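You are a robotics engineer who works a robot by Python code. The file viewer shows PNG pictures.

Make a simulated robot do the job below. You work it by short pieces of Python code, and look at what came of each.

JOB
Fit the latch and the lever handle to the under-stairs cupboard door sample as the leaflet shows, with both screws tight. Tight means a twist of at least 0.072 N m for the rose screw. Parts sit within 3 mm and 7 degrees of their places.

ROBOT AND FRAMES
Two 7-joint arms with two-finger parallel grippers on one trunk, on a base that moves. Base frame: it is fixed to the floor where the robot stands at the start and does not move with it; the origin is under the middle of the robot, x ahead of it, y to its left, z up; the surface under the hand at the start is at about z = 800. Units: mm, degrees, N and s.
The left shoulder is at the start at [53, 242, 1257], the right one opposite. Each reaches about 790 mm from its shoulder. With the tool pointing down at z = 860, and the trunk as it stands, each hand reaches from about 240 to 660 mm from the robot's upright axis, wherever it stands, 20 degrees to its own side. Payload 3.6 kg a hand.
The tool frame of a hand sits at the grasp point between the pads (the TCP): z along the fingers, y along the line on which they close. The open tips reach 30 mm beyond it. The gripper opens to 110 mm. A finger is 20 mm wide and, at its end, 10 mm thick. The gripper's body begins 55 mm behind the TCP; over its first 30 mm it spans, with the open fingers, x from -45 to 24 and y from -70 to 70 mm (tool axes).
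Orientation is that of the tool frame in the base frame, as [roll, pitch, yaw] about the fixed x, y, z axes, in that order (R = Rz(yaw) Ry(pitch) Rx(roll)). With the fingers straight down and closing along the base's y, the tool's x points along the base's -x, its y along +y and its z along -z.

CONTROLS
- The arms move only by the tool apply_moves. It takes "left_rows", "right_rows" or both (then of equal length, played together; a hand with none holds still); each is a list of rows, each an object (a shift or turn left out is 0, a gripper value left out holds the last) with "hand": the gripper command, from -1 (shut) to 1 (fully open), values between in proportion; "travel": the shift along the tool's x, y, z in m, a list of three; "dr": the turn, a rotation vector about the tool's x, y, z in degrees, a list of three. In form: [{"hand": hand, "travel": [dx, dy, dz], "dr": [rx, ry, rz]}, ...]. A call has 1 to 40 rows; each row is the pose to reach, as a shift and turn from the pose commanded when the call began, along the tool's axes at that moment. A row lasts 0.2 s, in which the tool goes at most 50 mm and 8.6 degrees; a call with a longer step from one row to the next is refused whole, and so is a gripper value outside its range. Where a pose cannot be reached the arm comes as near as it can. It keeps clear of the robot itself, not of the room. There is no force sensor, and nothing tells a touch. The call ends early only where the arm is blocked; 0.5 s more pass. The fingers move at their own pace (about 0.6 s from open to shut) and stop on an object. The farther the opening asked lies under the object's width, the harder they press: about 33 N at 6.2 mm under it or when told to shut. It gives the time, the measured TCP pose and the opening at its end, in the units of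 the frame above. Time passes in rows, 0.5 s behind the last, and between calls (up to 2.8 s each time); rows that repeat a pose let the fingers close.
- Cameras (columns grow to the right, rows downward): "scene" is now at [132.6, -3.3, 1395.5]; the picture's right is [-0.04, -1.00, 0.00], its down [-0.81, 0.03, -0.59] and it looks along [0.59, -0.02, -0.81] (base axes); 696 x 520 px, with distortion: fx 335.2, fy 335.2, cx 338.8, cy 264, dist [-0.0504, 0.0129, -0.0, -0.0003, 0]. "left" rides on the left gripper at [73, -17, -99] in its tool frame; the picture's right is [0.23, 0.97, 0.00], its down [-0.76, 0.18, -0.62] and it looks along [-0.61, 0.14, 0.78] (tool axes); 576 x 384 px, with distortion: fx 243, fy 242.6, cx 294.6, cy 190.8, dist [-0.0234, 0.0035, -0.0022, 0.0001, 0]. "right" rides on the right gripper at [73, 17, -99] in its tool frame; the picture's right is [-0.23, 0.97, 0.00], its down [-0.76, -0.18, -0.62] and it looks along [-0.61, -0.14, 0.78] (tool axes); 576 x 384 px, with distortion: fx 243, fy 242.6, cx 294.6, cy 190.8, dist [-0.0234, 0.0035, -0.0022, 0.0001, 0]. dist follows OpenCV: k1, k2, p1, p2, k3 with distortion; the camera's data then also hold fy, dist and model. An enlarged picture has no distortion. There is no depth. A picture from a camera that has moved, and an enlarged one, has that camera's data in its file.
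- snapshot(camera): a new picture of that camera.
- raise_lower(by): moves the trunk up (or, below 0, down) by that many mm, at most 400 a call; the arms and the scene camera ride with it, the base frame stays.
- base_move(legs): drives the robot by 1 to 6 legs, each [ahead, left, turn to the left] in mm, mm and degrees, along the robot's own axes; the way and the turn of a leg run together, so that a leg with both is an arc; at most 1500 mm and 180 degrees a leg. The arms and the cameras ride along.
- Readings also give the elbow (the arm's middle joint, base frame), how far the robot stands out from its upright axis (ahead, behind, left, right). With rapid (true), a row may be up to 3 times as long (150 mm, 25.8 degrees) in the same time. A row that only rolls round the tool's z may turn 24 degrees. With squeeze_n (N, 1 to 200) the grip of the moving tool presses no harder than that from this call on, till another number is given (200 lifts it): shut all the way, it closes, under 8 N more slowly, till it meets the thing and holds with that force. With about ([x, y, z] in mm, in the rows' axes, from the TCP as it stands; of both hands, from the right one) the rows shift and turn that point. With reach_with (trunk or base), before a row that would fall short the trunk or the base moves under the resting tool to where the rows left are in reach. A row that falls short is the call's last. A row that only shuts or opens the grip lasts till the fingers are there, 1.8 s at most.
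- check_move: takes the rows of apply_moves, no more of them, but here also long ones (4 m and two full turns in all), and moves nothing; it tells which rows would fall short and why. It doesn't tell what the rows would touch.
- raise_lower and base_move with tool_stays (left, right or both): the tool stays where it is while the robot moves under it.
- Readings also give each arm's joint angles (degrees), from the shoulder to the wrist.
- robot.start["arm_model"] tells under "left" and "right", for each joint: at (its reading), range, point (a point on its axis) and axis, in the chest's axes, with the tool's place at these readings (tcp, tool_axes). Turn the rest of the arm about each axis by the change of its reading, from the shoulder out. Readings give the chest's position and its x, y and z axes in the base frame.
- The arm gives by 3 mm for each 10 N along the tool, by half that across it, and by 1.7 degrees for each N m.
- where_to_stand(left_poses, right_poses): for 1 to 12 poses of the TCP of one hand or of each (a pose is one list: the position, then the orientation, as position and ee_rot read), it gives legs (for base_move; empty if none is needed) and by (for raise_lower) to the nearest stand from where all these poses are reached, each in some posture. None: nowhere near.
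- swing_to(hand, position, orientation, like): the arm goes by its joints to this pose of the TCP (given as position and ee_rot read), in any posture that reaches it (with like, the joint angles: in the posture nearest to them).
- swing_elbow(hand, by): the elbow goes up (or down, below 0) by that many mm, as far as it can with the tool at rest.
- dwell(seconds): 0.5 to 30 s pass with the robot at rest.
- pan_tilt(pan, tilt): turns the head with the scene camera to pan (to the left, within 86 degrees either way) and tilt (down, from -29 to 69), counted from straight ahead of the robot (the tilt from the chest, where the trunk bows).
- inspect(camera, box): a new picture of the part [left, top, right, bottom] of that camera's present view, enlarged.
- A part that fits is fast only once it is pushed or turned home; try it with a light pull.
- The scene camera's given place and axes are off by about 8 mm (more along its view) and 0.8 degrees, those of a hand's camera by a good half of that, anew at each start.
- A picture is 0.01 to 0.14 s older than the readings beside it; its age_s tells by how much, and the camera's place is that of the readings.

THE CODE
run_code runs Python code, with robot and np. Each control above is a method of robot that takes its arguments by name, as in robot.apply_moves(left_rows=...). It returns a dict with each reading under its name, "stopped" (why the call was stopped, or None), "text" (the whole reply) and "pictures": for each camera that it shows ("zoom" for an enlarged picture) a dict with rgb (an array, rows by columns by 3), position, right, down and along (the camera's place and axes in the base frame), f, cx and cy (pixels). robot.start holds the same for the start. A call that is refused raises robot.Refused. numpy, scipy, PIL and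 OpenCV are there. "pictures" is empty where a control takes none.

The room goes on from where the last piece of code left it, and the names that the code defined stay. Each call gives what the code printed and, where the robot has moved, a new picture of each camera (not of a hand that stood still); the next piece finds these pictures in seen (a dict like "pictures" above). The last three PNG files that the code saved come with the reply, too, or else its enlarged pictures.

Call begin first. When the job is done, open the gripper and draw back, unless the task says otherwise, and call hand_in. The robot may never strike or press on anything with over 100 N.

Request:
begin()

```text
The code runs in /workdir/runs/start0.
time_s: 0.0
left_position: [479.2, 198.7, 1090.1]
left_ee_rot: [-180.0, -0.1, -179.9]
left_opening: 109.9
left_joint angles: [89.0, 41.3, -77.4, 100.9, 129.6, -123.0, 101.6]
left_elbow: [305.3, 425.0, 1233.2]
right_position: [400.1, -96.3, 1137.6]
right_ee_rot: [180.0, 0.0, -180.0]
right_opening: 109.9
right_joint angles: [117.3, 29.9, -102.1, 112.3, -102.9, 99.0, -131.1]
right_elbow: [319.4, -371.5, 1357.9]
trunk travel left (down, up): [-372.0, 392.0]
robot x, y, heading: [0.1, -1.8, 0.0]
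stands out: [533.0, 270.0, 497.0, 437.0]
chest position: [33.1, 0.5, 1258.4]
chest axes: [[0.9958, 0.0, -0.0915], [0.0, 1.0, 0.0], [0.0915, 0.0, 0.9958]]
head pan, tilt: [-2.4, 53.7]
at 0 s; pictures: scene, right, left
```

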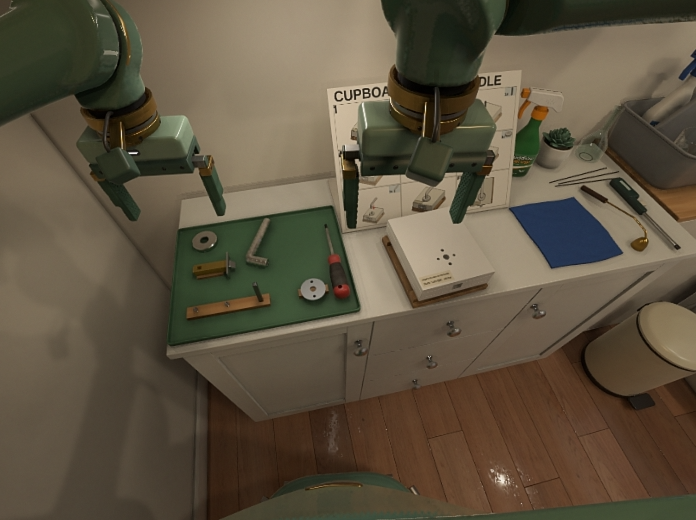

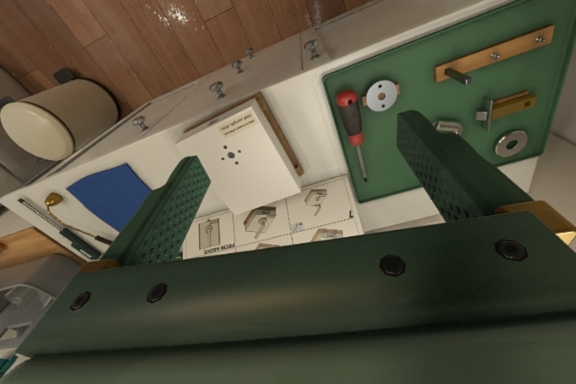

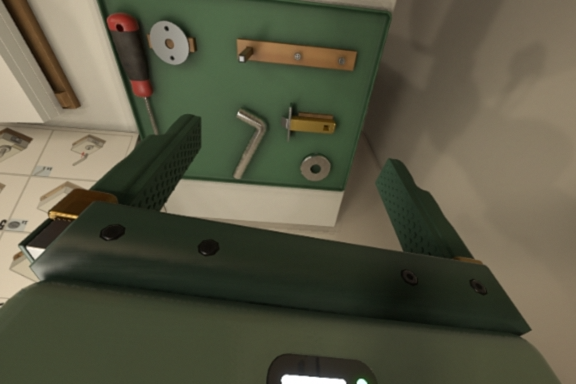

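```python
import numpy as np, json
from PIL import Image
print(robot.start.keys())
print({k:v for k,v in robot.start.items() if k not in('pictures','text')})
for c,p in robot.start['pictures'].items():
    print(c,{k:v for k,v in p.items() if k!='rgb'})
r=robot.inspect(camera='scene',box=[160,190,380,355])
print({k:(v if k!='rgb' else v.shape) for k,v in r['pictures']['zoom'].items()})
r=robot.inspect(camera='scene',box=[360,190,520,320])
```

```text
dict_keys(['stopped', 'text', 'time_s', 'left_position', 'left_ee_rot', 'left_opening', 'left_joint angles', 'left_elbow', 'right_position', 'right_ee_rot', 'right_opening', 'right_joint angles', 'right_elbow', 'trunk travel left (down, up)', 'robot x, y, heading', 'stands out', 'chest position', 'chest axes', 'head pan, tilt', 'pictures', 'arm_model'])
{'stopped': None, 'time_s': 0.0, 'left_position': [479.2, 198.7, 1090.1], 'left_ee_rot': [-180.0, -0.1, -179.9], 'left_opening': 109.9, 'left_joint angles': [89.0, 41.3, -77.4, 100.9, 129.6, -123.0, 101.6], 'left_elbow': [305.3, 425.0, 1233.2], 'right_position': [400.1, -96.3, 1137.6], 'right_ee_rot': [180.0, 0.0, -180.0], 'right_opening': 109.9, 'right_joint angles': [117.3, 29.9, -102.1, 112.3, -102.9, 99.0, -131.1], 'right_elbow': [319.4, -371.5, 1357.9], 'trunk travel left (down, up)': [-372.0, 392.0], 'robot x, y, heading': [0.1, -1.8, 0.0], 'stands out': [533.0, 270.0, 497.0, 437.0], 'chest position': [33.1, 0.5, 1258.4], 'chest axes': [[0.9958, 0.0, -0.0915], [0.0, 1.0, 0.0], [0.0915, 0.0, 0.9958]], 'head pan, tilt': [-2.4, 53.7], 'arm_model': {'left': {'at': [88.99, 41.34, -77.44, 100.93, 129.62, -123.03, 101.56], 'range': [[-66.0, 170.0], [-23.0, 147.0], [-147.0, 147.0], [2.0, 144.0], [-164.0, 164.0], [-164.0, 164.0], [-172.0, 172.0]], 'point': [[19.3, 173.6, 0.2],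 [19.3, 241.7, 0.2], [89.6, 303.5, -1.0], [272.4, 426.4, 2.2], [343.1, 363.4, 21.9], [439.9, 197.9, 62.1], [444.9, 197.9, 7.3]], 'axis': [[0.0, -1.0, 0.0], [0.0171, 0.0, 0.9999], [-0.7507, -0.6605, 0.0128], [0.1269, -0.1632, -0.9784], [-0.4943, 0.8448, -0.205], [-0.8909, 0.1727, 0.42], [-0.0919, 0.0002, 0.9958]], 'slides': [False, False, False, False, False, False, False], 'tcp': [457.3, 197.9, -127.1], 'tool_axes': [[-0.9958, -0.0011, -0.0919], [-0.0011, 1.0, -0.0003], [0.0919, -0.0002, -0.9958]]}, 'right': {'at': [117.25, 29.88, -102.06, 112.32, -102.89, 98.96, -131.13], 'range': [[-66.0, 170.0], [-23.0, 147.0], [-147.0, 147.0], [2.0, 144.0], [-164.0, 164.0], [-164.0, 164.0], [-172.0, 172.0]], 'point': [[19.3, -173.7, 0.2], [19.3, -241.8, 0.2], [91.5, -288.4, 37.4], [275.2, -372.5, 125.3], [319.9, -286.8, 125.7], [358.4, -96.2, 103.0], [363.4, -96.2, 48.3]], 'axis': [[0.0, -1.0, 0.0], [0.4584, 0.0, -0.8888], [0.7706, -0.4983, 0.3974], [-0.3558, 0.1811, 0.9169], [0.1966, 0.9736, -0.116], [-0.6042, 0.5693, -0.5576], [0.0911, 0.0, -0.9958]], 'slides': [False, False, False, False, False, False, False], 'tcp': [375.7, -96.2, -86.2], 'tool_axes': [[-0.9958, -0.0004, -0.0911], [-0.0004, 1.0, -0.0001], [0.0911, 0.0, -0.9958]]}}}
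scene {'position': array([ 132.6,   -3.3, 1395.5]), 'right': array([-4.180e-02, -9.991e-01,  1.000e-04]), 'down': array([-0.8056,  0.0337, -0.5915]), 'along': array([ 0.591 , -0.0248, -0.8063]), 'f': 335.2, 'cx': 338.8, 'cy': 264.0, 'fy': 335.2, 'dist': array([-0.0504,  0.0129, -0.    , -0.0003,  0.    ]), 'model': 'radial', 'age_s': 0.049}
right {'position': array([ 326.7,  -77.4, 1234.7]), 'right': array([2.265e-01, 9.740e-01, 1.000e-04]), 'down': array([ 0.7617, -0.1772,  0.6232]), 'along': array([ 0.607 , -0.141 , -0.7821]), 'f': 243.0, 'cx': 294.6, 'cy': 190.8, 'fy': 242.6, 'dist': array([-0.0234,  0.0035, -0.0022,  0.0001,  0.    ]), 'model': 'radial', 'age_s': 0.039}
left {'position': array([ 404.2,  181. , 1187.2]), 'right': array([-2.283e-01,  9.736e-01, -2.000e-04]), 'down': array([0.7618, 0.1787, 0.6227]), 'along': array([ 0.6063,  0.142 , -0.7825]), 'f': 243.0, 'cx': 294.6, 'cy': 190.8, 'fy': 242.6, 'dist': array([-0.0234,  0.0035, -0.0022,  0.0001,  0.    ]), 'model': 'radial', 'age_s': 0.031}
{'position': array([ 132.6,   -3.3, 1395.5]), 'right': array([-4.180e-02, -9.991e-01,  1.000e-04]), 'down': array([-0.8056,  0.0337, -0.5915]), 'along': array([ 0.591 , -0.0248, -0.8063]), 'f': 1033.9, 'cx': 564.4, 'cy': 231.7, 'age_s': 0.049, 'rgb': (517, 696, 3)}
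at 0 s; pictures: 002_zoom.png, 003_zoom.png
```

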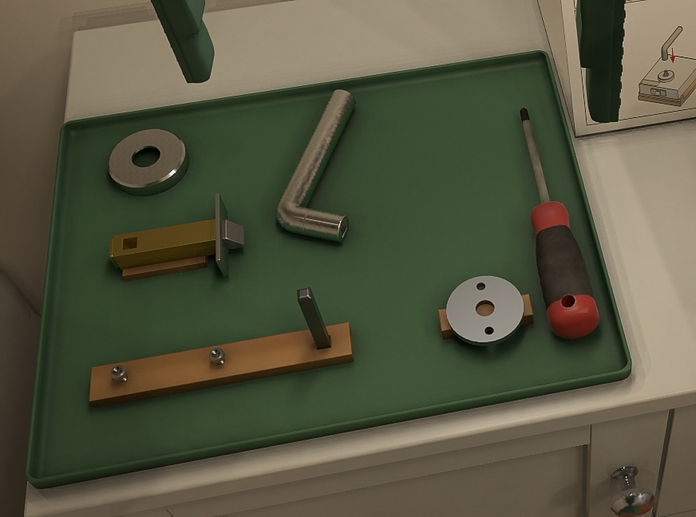

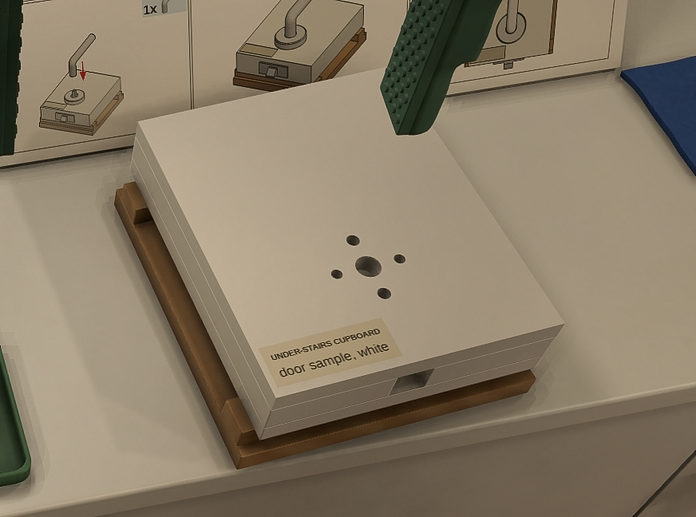

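```python
from scipy.spatial.transform import Rotation as Rot
import cv2
S={'last':robot.start}
def Rm(rpy): return Rot.from_euler('xyz',rpy,degrees=True).as_matrix()
def rpy(R): return Rot.from_matrix(R).as_euler('xyz',degrees=True)
CMD={}
def upd(r):
    if 'left_position' in r or 'right_position' in r:
        d=dict(S['last']); d.update(r); S['last']=d
    return r
def pose(h):
    r=S['last']; return np.array(r[h+'_position'],float),Rm(r[h+'_ee_rot'])
for h in('left','right'): CMD[h]=pose(h)
def rows_for(h,wps,step=40,astep=8,hand=None,start=None):
    p0,R0=start if start is not None else CMD[h]
    rows=[];pc,Rc=p0,R0
    for p,R in wps:
        p=np.array(p,float)
        if R is None:R=Rc
        rv=Rot.from_matrix(Rc.T@R).as_rotvec()
        n=max(1,int(np.ceil(max(np.linalg.norm(p-pc)/step,np.degrees(np.linalg.norm(rv))/astep)-1e-6)))
        for i in range(1,n+1):
            pi=pc+(p-pc)*i/n; Ri=Rc@Rot.from_rotvec(rv*i/n).as_matrix()
            row={'travel':list(map(float,R0.T@(pi-p0)/1000)),'dr':list(map(float,np.degrees(Rot.from_matrix(R0.T@Ri).as_rotvec())))}
            if hand is not None: row['hand']=hand
            rows.append(row)
        pc,Rc=p,R
    return rows,(pc,Rc)
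def brief(r,h):
    print(h,'t',r.get('time_s'),'pos',r.get(h+'_position'),'rot',r.get(h+'_ee_rot'),'open',r.get(h+'_opening'),'q',r.get(h+'_joint angles'),'stopped',r.get('stopped'))
def go(h,p=None,R=None,step=40,astep=8,hand=None,quiet=False,**kw):
    if p is None:p=CMD[h][0]
    if R is None:R=CMD[h][1]
    p=np.array(p,float)
    p0,R0=CMD[h]
    rv=Rot.from_matrix(R0.T@R).as_rotvec()
    n=max(1,int(np.ceil(max(np.linalg.norm(p-p0)/step,np.degrees(np.linalg.norm(rv))/astep)-1e-6)))
    k=int(np.ceil(n/40))
    for j in range(1,k+1):
        pj=p0+(p-p0)*j/k;Rj=R0@Rot.from_rotvec(rv*j/k).as_matrix()
        rows,end=rows_for(h,[(pj,Rj)],step*1.001,astep*1.001,hand)
        r=upd(robot.apply_moves(**{h+'_rows':rows},**kw))
        if r['stopped']:
            print('STOP',r['text']); CMD[h]=pose(h); return r
        CMD[h]=end
    if not quiet: brief(r,h)
    return r
def chk(h,wps):
    rows,_=rows_for(h,wps,200,40)
    r=robot.check_move(**{h+'_rows':rows}); print(r['text']); return r
def save(p,name):
    Image.fromarray(p['rgb'] if isinstance(p,dict) else p).save(name)
def zoom(cam,box,name=None):
    p=robot.inspect(camera=cam,box=[int(b) for b in box])['pictures']['zoom']
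    if name: save(p,name)
    return p
def ray(p,u,v):
    K=np.array([[p['f'],0,p['cx']],[0,p.get('fy',p['f']),p['cy']],[0,0,1.]])
    if 'dist' in p:
        x,y=cv2.undistortPoints(np.array([[[u,v]]],float),K,np.array(p['dist'],float))[0,0]
    else: x,y=(u-K[0,2])/K[0,0],(v-K[1,2])/K[1,1]
    d=x*np.array(p['right'])+y*np.array(p['down'])+np.array(p['along'])
    return np.array(p['position'],float),d/np.linalg.norm(d)
def onz(p,u,v,z):
    o,d=ray(p,u,v); return o+d*(z-o[2])/d[2]
def proj(p,X):
    X=np.array(X,float)-p['position']; x,y,z=X@p['right'],X@p['down'],X@p['along']
    x/=z;y/=z
    if 'dist' in p:
        k1,k2,p1,p2,k3=p['dist'];r2=x*x+y*y;g=1+k1*r2+k2*r2*r2+k3*r2**3
        x,y=x*g+2*p1*x*y+p2*(r2+2*x*x),y*g+p1*(r2+2*y*y)+2*p2*x*y
    return np.array([p['f']*x+p['cx'],p.get('fy',p['f'])*y+p['cy']])
def tri(obs):
    A=np.zeros((3,3));b=np.zeros(3);rs=[]
    for p,u,v in obs:
        o,d=ray(p,u,v);M=np.eye(3)-np.outer(d,d);A+=M;b+=M@o;rs.append((o,M))
    X=np.linalg.solve(A,b)
    return X,[round(float(np.linalg.norm(M@(X-o))),2) for o,M in rs]
np.set_printoptions(precision=2,suppress=True)
r=go('right',[380,-380,1137.6])
print(r['text'])
zoom('scene',[315,60,535,240],'a.png')
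```

```text
right t 2.6 pos [377.1, -373.7, 1135.8] rot [180.0, 0.0, 179.8] open 109.9 q [154.7, 69.8, -146.1, 118.4, -104.7, 100.3, -172.4] stopped None
time_s: 2.6
left_position: [479.2, 198.7, 1090.0]
left_ee_rot: [-180.0, -0.2, -179.9]
left_opening: 109.9
left_joint angles: [88.6, 41.3, -77.4, 100.8, 129.3, -122.9, 101.3]
left_elbow: [306.0, 423.2, 1235.8]
right_position: [377.1, -373.7, 1135.8]
right_ee_rot: [180.0, 0.0, 179.8]
right_opening: 109.9
right_joint angles: [154.7, 69.8, -146.1, 118.4, -104.7, 100.3, -172.4]
right_elbow: [139.9, -528.7, 1354.7]
right hand out of reach, approached as far as the arm can: row 8 (row 8: joint 3, 7 at its end (1 is at the shoulder); short by 8.0 mm and 0.0 degrees)
right joints allow a turn about the tool's z of: [350.0, 0.0]
trunk travel left (down, up): [-372.0, 392.0]
robot x, y, heading: [0.1, -1.8, 0.0]
stands out: [533.0, 270.0, 497.0, 604.0]
chest position: [33.2, -0.9, 1259.2]
chest axes: [[0.9959, -0.0001, -0.0901], [0.0001, 1.0, -0.0001], [0.0901, 0.0, 0.9959]]
head pan, tilt: [-2.4, 53.7]
at 3 s; pictures: scene, right, a.png
```

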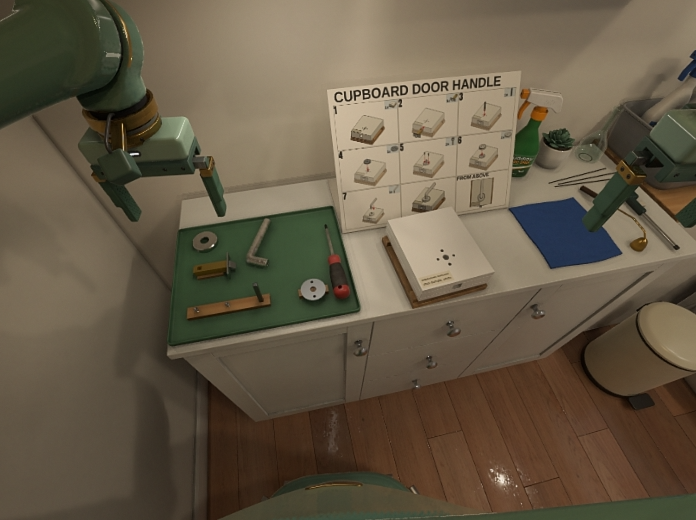

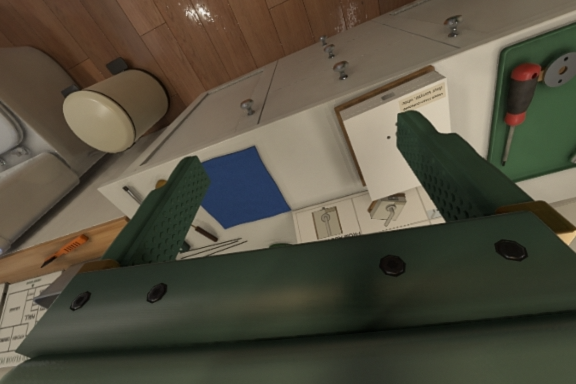

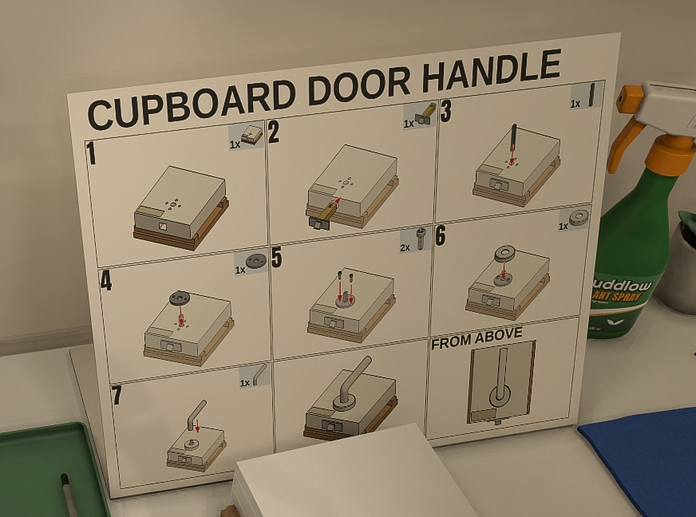

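```python
CMD['right']=pose('right')
zoom('scene',[395,92,462,142],'a.png')
zoom('scene',[452,84,519,134],'b.png')
zoom('scene',[335,143,402,193],'c.png')
```

```text
at 3 s; pictures: a.png, b.png, c.png
```

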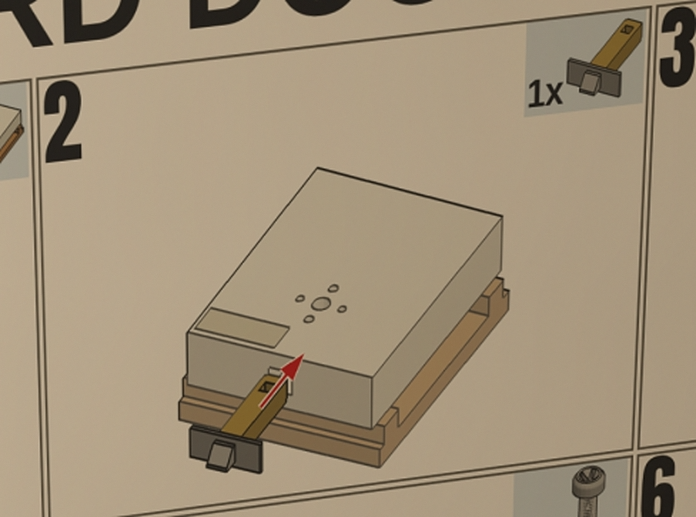

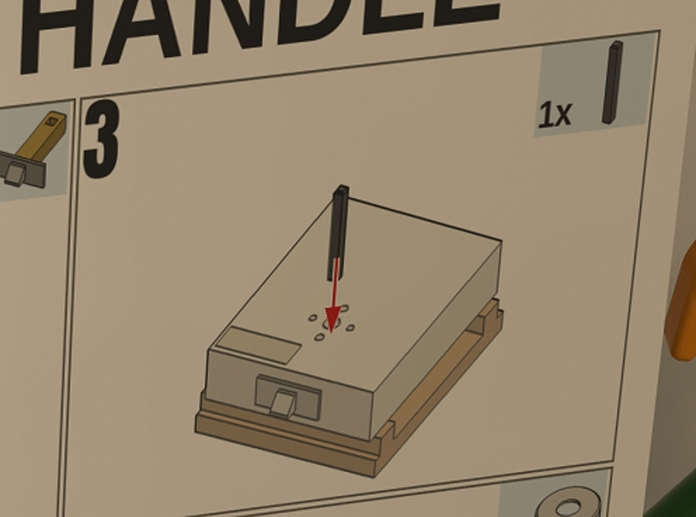

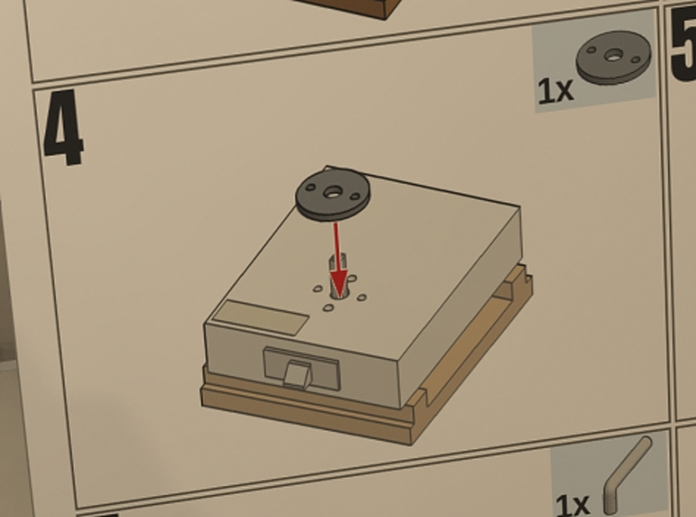

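```python
zoom('scene',[395,135,462,185],'a.png')
zoom('scene',[452,128,519,178],'b.png')
zoom('scene',[338,180,405,230],'c.png')
```

```text
at 3 s; pictures: a.png, b.png, c.png
```

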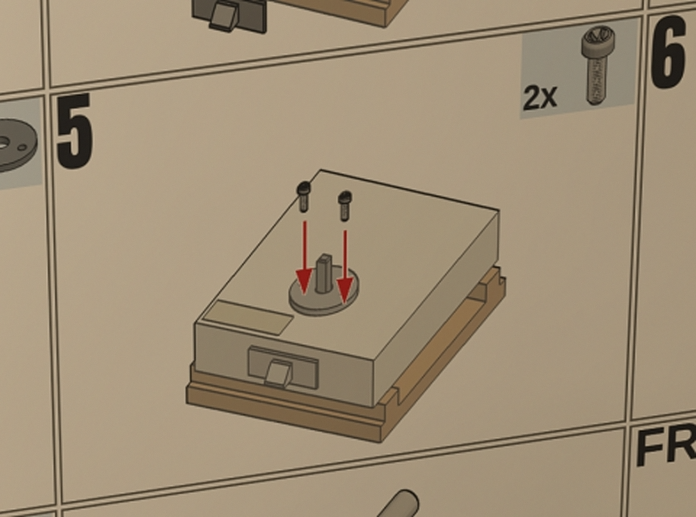

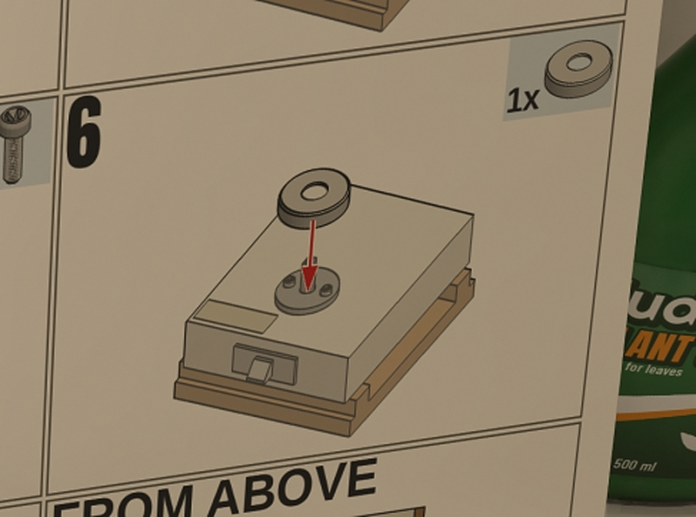

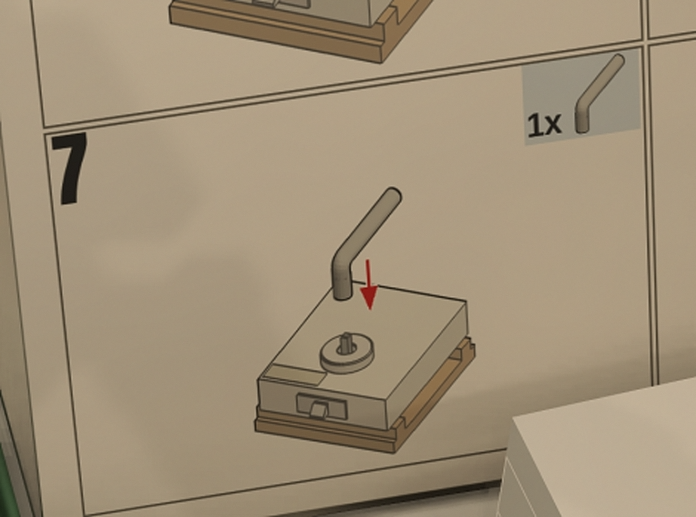

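```python
zoom('scene',[395,172,462,222],'a.png')
zoom('scene',[450,167,517,217],'b.png')
zoom('scene',[332,98,399,148],'c.png')
```

```text
at 3 s; pictures: a.png, b.png, c.png
```

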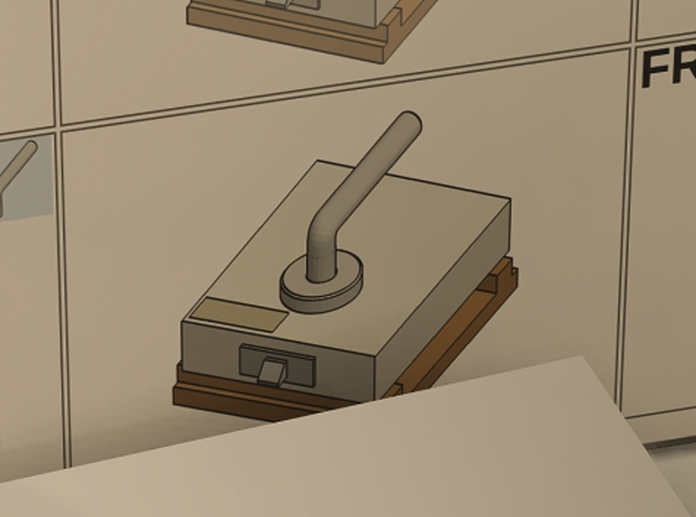

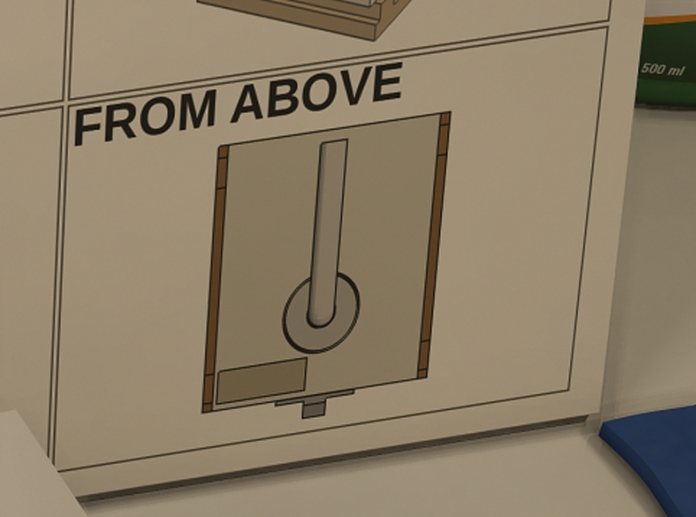

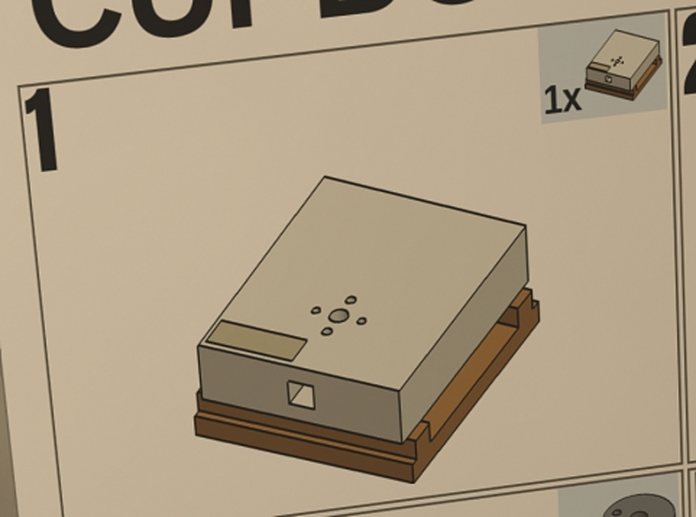

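```python
zoom('scene',[185,240,252,290],'a.png')
zoom('scene',[285,262,362,312],'b.png')
zoom('scene',[182,272,280,330],'c.png')
```

```text
at 3 s; pictures: a.png, b.png, c.png
```

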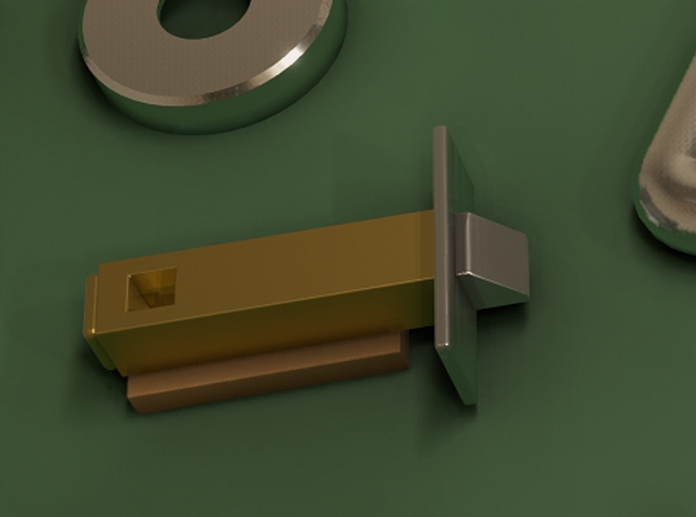

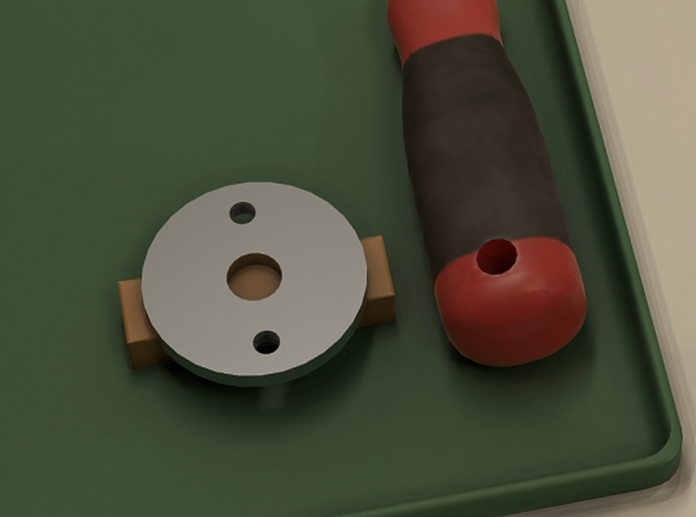

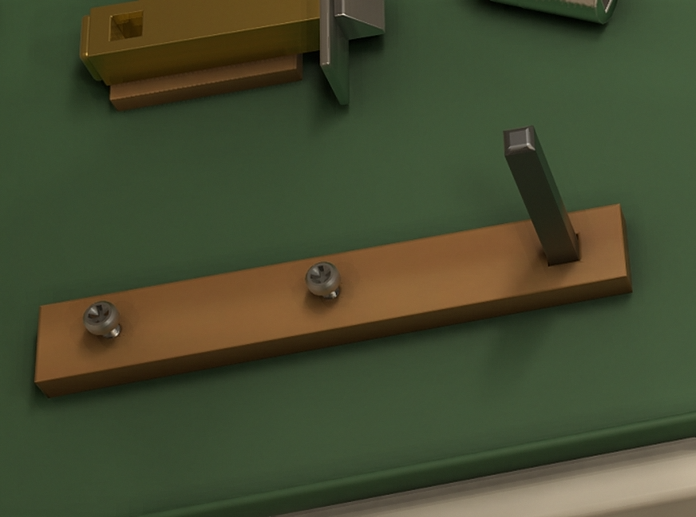

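```python
zoom('left',[220,90,360,190],'a.png')
zoom('left',[90,0,240,140],'b.png')
zoom('left',[225,10,365,100],'c.png')
```

```text
at 3 s; pictures: a.png, b.png, c.png
```

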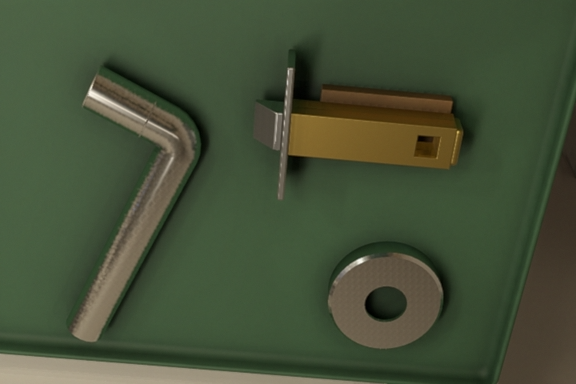

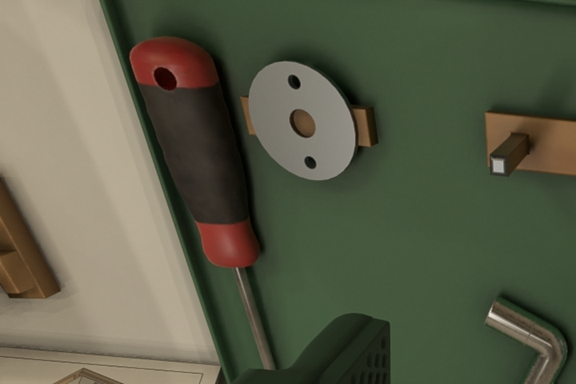

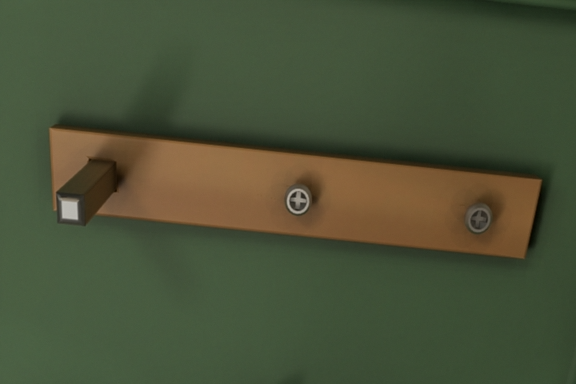

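```python
sc=robot.snapshot(camera='scene')['pictures']['scene']
lf=robot.snapshot(camera='left')['pictures']['left']
rt0=robot.start['pictures']['right']
sc0=robot.start['pictures']['scene']
z1=zoom('scene',[185,240,252,290]);z2=zoom('scene',[285,262,362,312]);z3=zoom('scene',[182,272,280,330])
l1=zoom('left',[220,90,360,190]);l2=zoom('left',[90,0,240,140]);l3=zoom('left',[225,10,365,100])
print('latch hole',tri([(z1,152,289),(l1,426,146)]))
print('latch plate near top',tri([(z1,442,347),(l1,290,69)]))
print('latch plate far top',tri([(z1,440,127),(l1,281,198)]))
print('rose',tri([(z2,254,276),(l2,302,123)]))
print('rose h near',tri([(z2,266,342),(l2,294,82)]))
print('rose h far',tri([(z2,243,212),(l2,310,162)]))
print('sd hole',tri([(z2,497,256),(l2,165,78)]))
print('spindle top',tri([(z3,519,138),(l3,70,209)]))
print('screw1',tri([(z3,321,273),(l3,298,201)]))
print('screw2',tri([(z3,100,313),(l3,480,219)]))
print('rack corner',tri([(z3,620,205),(l3,54,210)]))
print('rack corner',tri([(z3,35,382),(l3,542,179)]))
print('door centre',tri([(sc0,446,256),(rt0,231,155)]))
for n,(u,v) in dict(nl=(422,290),nr=(494,270),fl=(388,220),fr=(452,208)).items(): print(n,onz(sc,u,v,865))
for n,(u,v) in dict(tl=(166,347),tr=(696,252),bl=(181,199),leafL=(343,233),leafR=(508,208)).items(): print(n,onz(sc,u,v,800))
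save(zoom('scene',[400,230,505,310]),'a.png')
save(zoom('scene',[230,208,297,275]),'b.png')
save(zoom('scene',[305,215,372,305]),'c.png')
```

```text
latch hole (array([540.07, 262.94, 845.02]), [2.05, 2.05])
latch plate near top (array([523.15, 203.93, 845.03]), [1.18, 1.18])
latch plate far top (array([571.97, 210.54, 852.55]), [0.37, 0.37])
rose (array([484.92,  34.22, 832.06]), [2.23, 2.23])
rose h near (array([469.02,  31.6 , 830.66]), [2.07, 2.07])
rose h far (array([501.12,  36.75, 832.75]), [2.42, 2.42])
sd hole (array([478.91, -18.48, 844.52]), [3.2, 3.2])
spindle top (array([468.65, 135.67, 884.97]), [0.07, 0.07])
screw1 (array([460.34, 198.61, 834.2 ]), [0.74, 0.74])
screw2 (array([452.3 , 257.68, 830.89]), [1.26, 1.26])
rack corner (array([483.37, 121.13, 825.16]), [0.61, 0.61])
rack corner (array([438.19, 276.09, 819.07]), [1.52, 1.52])
door centre (array([ 468.87, -198.52,  949.2 ]), [0.2, 0.2])
nl [ 455.44 -172.67  865.  ]
nr [ 494.84 -323.94  865.  ]
fl [ 636.9  -132.11  865.  ]
fr [ 668.65 -282.4   865.  ]
tl [388.63 313.64 800.  ]
tr [ 569.71 -871.72  800.  ]
bl [797.77 381.68 800.  ]
leafL [660.63 -35.46 800.  ]
leafR [ 729.46 -462.06  800.  ]
at 3 s; pictures: a.png, b.png, c.png
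```

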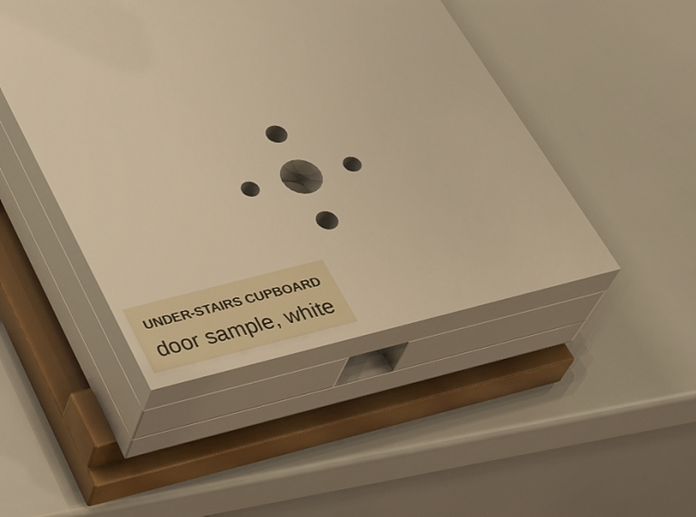

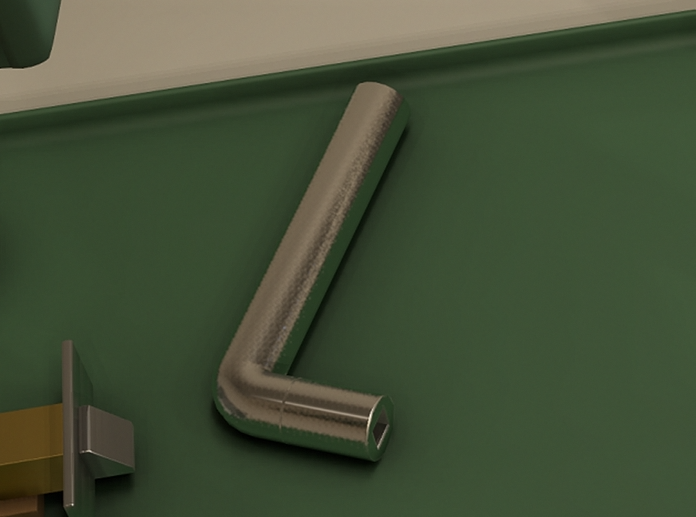

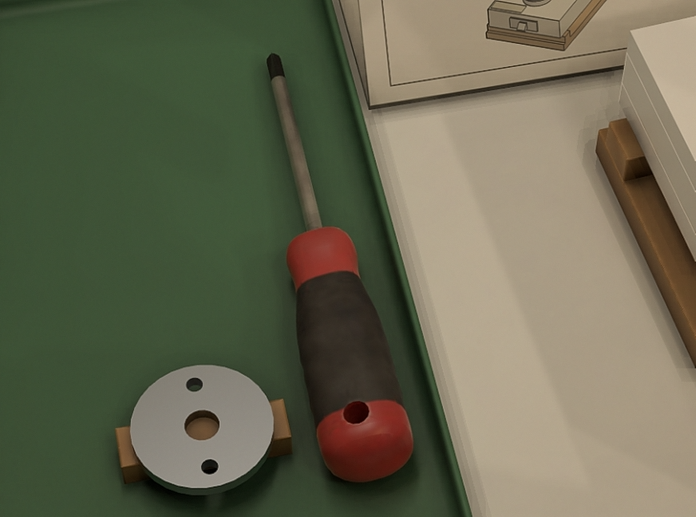

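```python
def Rz(a): return Rot.from_euler('z',a,degrees=True).as_matrix()
def Ry(a): return Rot.from_euler('y',a,degrees=True).as_matrix()
def Rx(a): return Rot.from_euler('x',a,degrees=True).as_matrix()
D0=np.diag([-1.,1,-1])
def Rd(yaw,pitch=0,roll=0): return Rz(yaw)@Ry(-pitch)@Rx(roll)@D0   # pitch>0: fingers lean forward
print(S['last']['text'].split('\n')[0])
chk('left',[([535,230,1000],Rd(97)),([535,230,855],Rd(97))])
chk('left',[([500,-230,1000],Rd(12)),([440,-250,865],Rd(12))])
chk('left',[([520,-230,1100],Rd(12)),([520,-230,900],Rd(12))])
chk('right',[([500,-230,1000],Rd(12)),([440,-250,865],Rd(12))])
chk('right',[([500,-230,1100],Rd(12)),([535,230,1000],Rd(97)),([535,230,855],Rd(97))])
```

```text
time_s: 2.6
every row is in reach
left hand would fall short: row 3, 4 (row 3: joint 2 at its end (1 is at the shoulder); short by 88.0 mm and 2.0 degrees; no clear posture reaches the last pose from here; it does with the base 0.0 mm ahead and -100.0 to the left and the trunk moved by -150.0; with reach_with the robot looks for a place from which the rows are in reach)
left hand would fall short: row 3, 4 (row 3: joint 2 at its end (1 is at the shoulder); short by 96.0 mm and 2.0 degrees; no clear posture reaches the last pose from here; it does with the base 0.0 mm ahead and -100.0 to the left and the trunk moved by -150.0; with reach_with the robot looks for a place from which the rows are in reach)
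every row is in reach
right hand would fall short: row 2, 3, 4, 5 (row 2: joint 7 at its end (1 is at the shoulder); short by 126.0 mm and 22.0 degrees; no clear posture reaches the last pose from here; it does with the base 0.0 mm ahead and 100.0 to the left and the trunk moved by -300.0; with reach_with the robot looks for a place from which the rows are in reach)
at 3 s; pictures: scene
```

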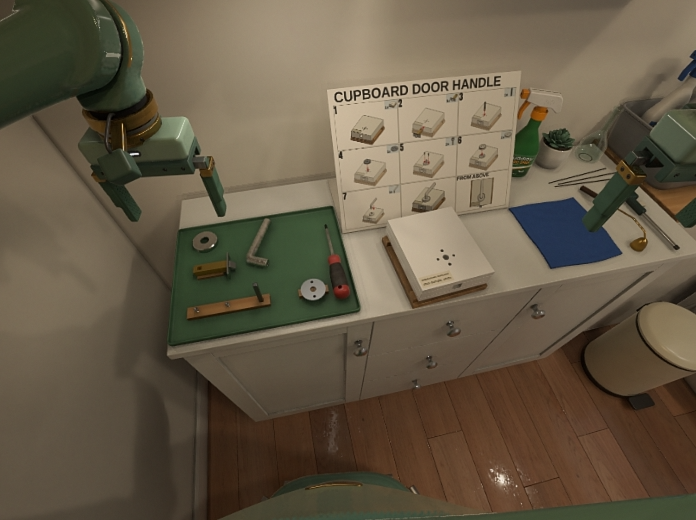

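```python
from scipy.optimize import least_squares
AM=robot.start['arm_model']
def fk_chest(h,q,allpts=False):
    m=AM[h];R=np.eye(3);t=np.zeros(3);pts=[]
    for i in range(7):
        a=np.array(m['axis'][i]);a=a/np.linalg.norm(a);p=np.array(m['point'][i])
        pts.append(R@p+t)
        Ri=Rot.from_rotvec(a*np.radians(q[i]-m['at'][i])).as_matrix()
        t=t+R@(p-Ri@p);R=R@Ri
    T=np.array(m['tool_axes']).T
    if allpts: return R@np.array(m['tcp'])+t,R@T,np.array(pts)
    return R@np.array(m['tcp'])+t,R@T
def chest(): 
    r=S['last'];return np.array(r['chest position']),np.array(r['chest axes']).T
def fk(h,q,ch=None):
    c,C=ch or chest();p,R=fk_chest(h,q);return c+C@p,C@R
for h in('left','right'):
    p,R=fk(h,S['last'][h+'_joint angles']);print(p,rpy(R),S['last'][h+'_position'])
def iks(h,p,R,n=30,ch=None,seed=0,q0=None):
    rng=np.random.default_rng(seed);lim=np.array(AM[h]['range']);mid=lim.mean(1);half=(lim[:,1]-lim[:,0])/2;out=[]
    for k in range(n):
        x0=mid+half*rng.uniform(-.8,.8,7) if (q0 is None or k>0) else np.clip(q0,lim[:,0]+.1,lim[:,1]-.1)
        def f(q):
            pp,RR=fk(h,q,ch);return np.r_[pp-p,np.degrees(Rot.from_matrix(R.T@RR).as_rotvec())*4,0.5*((q-mid)/half)**4]
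        s=least_squares(f,x0,bounds=(lim[:,0],lim[:,1]),max_nfev=60)
        e=np.linalg.norm(s.fun[:6])
        if e<2 and not any(np.abs(s.x-o).max()<15 for o in out): out.append(s.x)
    return out
def P6(p,R): return list(map(float,p))+list(map(float,rpy(R)))
L=[P6([535,230,855],Rd(97)),P6([440,-250,865],Rd(12)),P6([520,-235,900],Rd(12)),P6([520,-235,1050],Rd(12)),P6([452,258,850],Rd(8)),P6([600,290,850],Rd(8))]
print(robot.where_to_stand(left_poses=L)['text'])
L=[P6([535,230,855],Rd(97)),P6([440,-250,865],Rd(12)),P6([520,-235,900],Rd(12)),P6([520,-235,1050],Rd(12)),P6([452,258,850],Rd(8)),P6([600,290,850],Rd(8))]
print(robot.where_to_stand(right_poses=L)['text'])
```

```text
[ 477.38  197.14 1088.68] [ 180.     -0.03 -179.99] [479.2, 198.7, 1090.0]
[ 378.26 -373.6  1136.63] [179.88   0.04 179.76] [377.1, -373.7, 1135.8]
legs: [[150.0, -150.0, 0.0]]
by: -100.0
legs: [[75.0, 150.0, 0.0], [0.0, 0.0, 15.0]]
by: -200.0
at 3 s; pictures: scene
```

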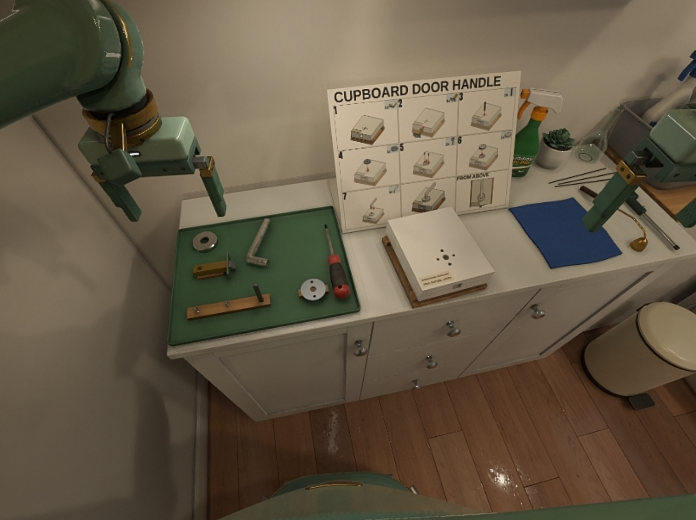

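```python
for n,(u,v) in dict(cabL=(256,421),cabM=(400,391),cabR=(545,357),basefront=(340,472),bin=(590,370)).items(): print(n,onz(sc,u,v,0),onz(sc,u,v,250))
go('right',[350,-300,1180],Rd(0))
r=upd(robot.base_move(legs=[[50,-190,0]]));print(r['text'])
for h in('left','right'): CMD[h]=pose(h)
```

```text
cabL [413.63 306.82   0.  ] [363.22 251.34 250.  ]
cabM [ 504.75 -268.64    0.  ] [ 438.04 -221.17  250.  ]
cabR [ 614.5  -926.66    0.  ] [ 528.15 -761.48  250.  ]
basefront [228.8  -11.91   0.  ] [211.45 -10.37 250.  ]
bin [  546.29 -1102.3      0.  ] [ 472.14 -905.7   250.  ]
right t 3.7 pos [353.3, -297.6, 1181.8] rot [-179.6, 0.3, -179.9] open 109.9 q [144.6, 65.5, -123.3, 126.0, -102.9, 109.2, -160.7] stopped None
time_s: 5.9
left_position: [528.0, 9.6, 1088.6]
left_ee_rot: [-180.0, -0.1, -179.9]
left_opening: 109.9
left_joint angles: [88.7, 41.3, -77.4, 100.8, 129.4, -122.9, 101.4]
left_elbow: [352.6, 235.1, 1236.9]
right_position: [402.0, -487.2, 1182.2]
right_ee_rot: [-179.8, 0.1, -179.8]
right_opening: 109.9
right_joint angles: [144.6, 65.6, -123.3, 125.9, -102.8, 109.2, -160.8]
right_elbow: [215.2, -705.2, 1364.3]
trunk travel left (down, up): [-373.0, 390.0]
robot x, y, heading: [48.3, -189.5, 0.4]
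stands out: [533.0, 310.0, 497.0, 588.0]
chest position: [83.2, -189.3, 1260.1]
chest axes: [[0.9959, 0.0, -0.0903], [-0.0001, 1.0, -0.0004], [0.0903, 0.0004, 0.9959]]
head pan, tilt: [-2.4, 53.7]
at 6 s; pictures: scene, right, left
```

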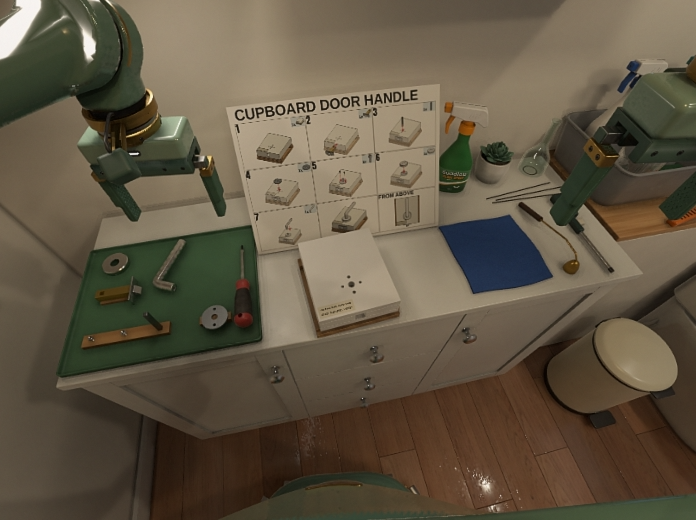

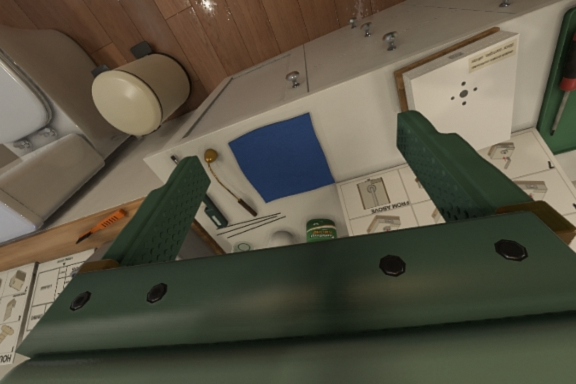

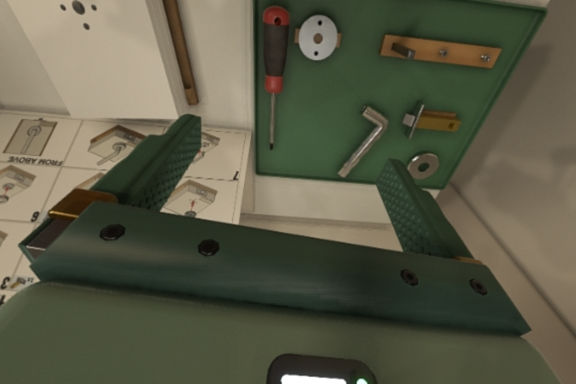

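```python
r=upd(robot.raise_lower(by=-70));print(r['text'])
for h in('left','right'): CMD[h]=pose(h)
sc=robot.snapshot(camera='scene')['pictures']['scene']
print('door',tri([(sc0,446,256),(r['pictures']['scene'] if r['pictures'] else sc,0,0)]) if False else '')
chk('left',[([535,230,1000],Rd(97)),([535,230,855],Rd(97))])
chk('left',[([500,-230,1000],Rd(12)),([420,-250,865],Rd(12))])
chk('left',[([520,-230,1100],Rd(12)),([520,-230,900],Rd(12))])
chk('left',[([600,290,1000],Rd(12)),([600,290,845],Rd(12))])
chk('left',[([452,258,1000],Rd(12)),([452,258,845],Rd(12))])
```

```text
time_s: 7.3
left_position: [526.7, 7.6, 1020.4]
left_ee_rot: [-180.0, 0.0, 180.0]
left_opening: 109.9
left_joint angles: [107.0, 44.0, -96.7, 106.1, 129.2, -106.0, 95.3]
left_elbow: [363.2, 248.9, 1219.7]
right_position: [402.3, -486.7, 1113.2]
right_ee_rot: [-179.7, 0.3, -179.8]
right_opening: 109.9
right_joint angles: [122.7, 71.3, -92.0, 129.8, -115.1, 126.1, -164.4]
right_elbow: [238.4, -717.2, 1235.2]
trunk travel left (down, up): [-303.0, 460.0]
robot x, y, heading: [48.3, -189.4, 0.4]
stands out: [531.0, 310.0, 504.0, 592.0]
chest position: [101.7, -189.4, 1189.2]
chest axes: [[0.9894, 0.0, -0.1452], [0.0, 1.0, 0.0], [0.1452, 0.0, 0.9894]]
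head pan, tilt: [-2.4, 53.7]
door 
every row is in reach
every row is in reach
every row is in reach
every row is in reach
every row is in reach
at 7 s; pictures: scene, right, left
```

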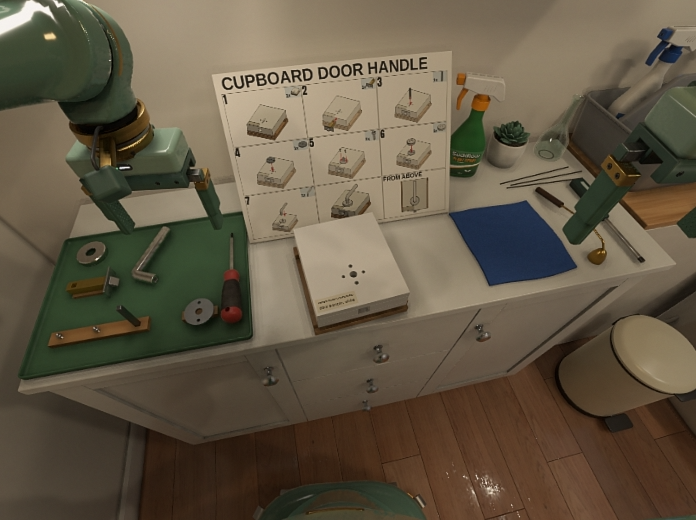

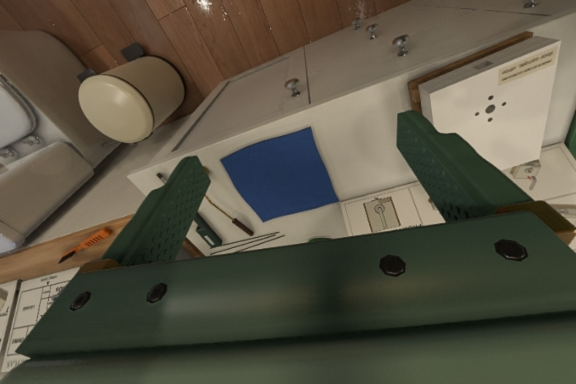

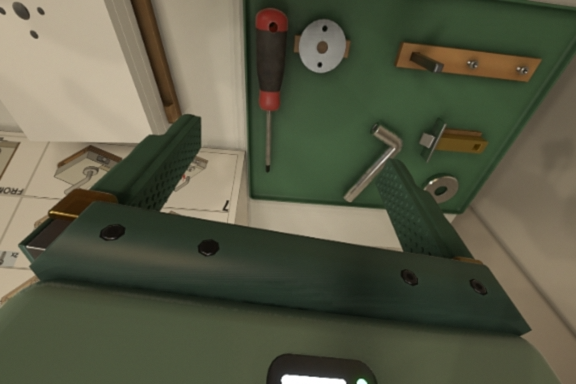

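```python
print(tri([(seen['scene'],353,273),(seen['right'],490,108),(seen['left'],21,11)]))
for n,(a,b) in dict(nl=((316,317),(558,42)),nr=((409,292),(430,93))).items(): print(n,tri([(seen['scene'],*a),(seen['right'],*b)]))
print('leaf top', onz(seen['scene'],212,74,1050),tri([(sc0,327,89),(seen['scene'],212,74)]),tri([(sc0,521,70),(seen['scene'],452,51)]))
print('leaf bot',tri([(sc0,343,233),(seen['scene'],251,243)]),tri([(sc0,508,208),(seen['scene'],448,213)]))
r=go('left',[510,-230,1000],Rd(10))
```

```text
(array([ 512.19, -228.01,  875.21]), [5.02, 3.24, 2.04])
nl (array([ 439.94, -168.71,  875.37]), [0.51, 0.51])
nr (array([ 471.56, -314.47,  878.26]), [4.16, 4.16])
leaf top [ 845.68   10.29 1050.  ] (array([ 790.48,   -7.67, 1075.32]), [1.4, 1.4]) (array([ 874.85, -431.18, 1072.05]), [1.66, 1.66])
leaf bot (array([646.29, -34.8 , 811.69]), [2.17, 2.17]) (array([ 713.11, -450.21,  812.04]), [2.11, 2.11])
left t 9.0 pos [511.9, -227.3, 998.4] rot [-179.9, -0.2, -169.9] open 109.9 q [105.8, 4.5, -99.2, 85.4, 128.5, -98.5, 119.9] stopped None
at 9 s; pictures: scene, left
```

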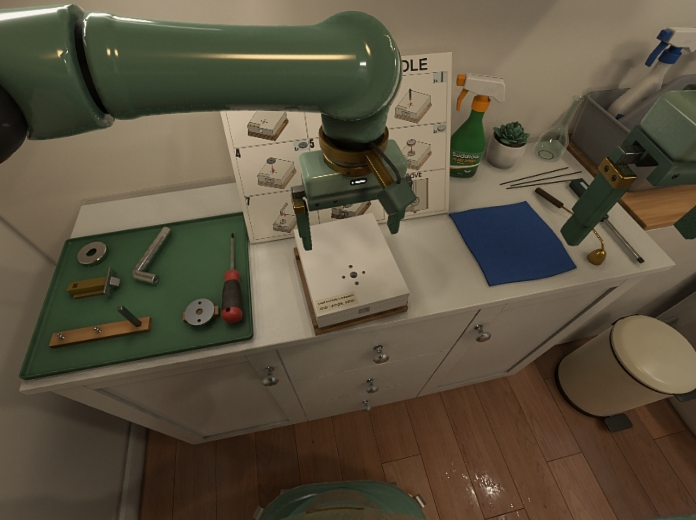

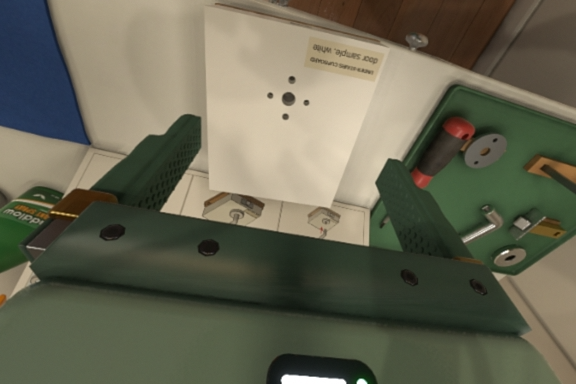

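```python
SZ={'scene':(696,520),'left':(576,384),'right':(576,384)}
def zat(cam,X,half_mm=35,name=None,p=None):
    p=p or robot.snapshot(camera=cam)['pictures'][cam]
    u,v=proj(p,X); d=(np.array(X)-p['position'])@p['along']
    W,H=SZ[cam]
    hv=max(half_mm*p['f']/d,H/12); hu=hv*W/H
    hv=min(hv,H/2);hu=min(hu,W/2)
    u=np.clip(u,hu,W-hu);v=np.clip(v,hv,H-hv)
    z=zoom(cam,[round(u-hu),round(v-hv),round(u+hu),round(v+hv)],name)
    z['cam']=cam
    if cam!='scene': z['tp'],z['tR']=pose(cam)
    return z
def blobs(z,rel=0.72,amin=40):
    g=cv2.cvtColor(z['rgb'],cv2.COLOR_RGB2GRAY).astype(np.float32)
    g=cv2.GaussianBlur(g,(0,0),1.0)
    bg=cv2.morphologyEx(g,cv2.MORPH_CLOSE,cv2.getStructuringElement(cv2.MORPH_ELLIPSE,(121,121)))
    m=(g<rel*bg).astype(np.uint8)
    cs,_=cv2.findContours(m,cv2.RETR_EXTERNAL,cv2.CHAIN_APPROX_NONE);out=[]
    for c in cs:
        a=cv2.contourArea(c)
        if a<amin or len(c)<10: continue
        e=cv2.fitEllipse(c); ea=np.pi*e[1][0]*e[1][1]/4
        if abs(ea/a-1)<0.06 and min(e[1])/max(e[1])>0.35: out.append((e[0][0],e[0][1],e[1][0],e[1][1],c[:,0,:]))
    return out
z=zat('left',[512,-228,876],35,'a.png')
for b in blobs(z): print(np.round(b[:4],1),onz(z,b[0],b[1],876))
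print(z['f'],z['cx'],z['cy'],z['position'],z['tp'],z['tR'].T@(z['position']-z['tp']),z['tR'].T@z['right'],z['tR'].T@z['along'])
r=robot.snapshot(camera='left');print(r.keys(),r['text'])
```

```text
[242.6 252.6  32.1  33.2] [ 526.03 -231.45  876.  ]
[346.6 183.2  28.9  29.6] [ 506.4 -218.8  876. ]
[167.4 147.3  29.   30.7] [ 513.34 -251.13  876.  ]
[257.8 164.7  66.8  68.7] [ 509.76 -235.01  876.  ]
1201.5 288.5 620.5 [ 442.8 -257.2 1098.4] [ 511.9 -227.3  998.4] [ 73.62 -17.49 -99.71] [0.23 0.97 0.  ] [-0.61  0.14  0.78]
dict_keys(['stopped', 'text', 'taken', 'pictures']) taken
at 9 s; pictures: a.png
```

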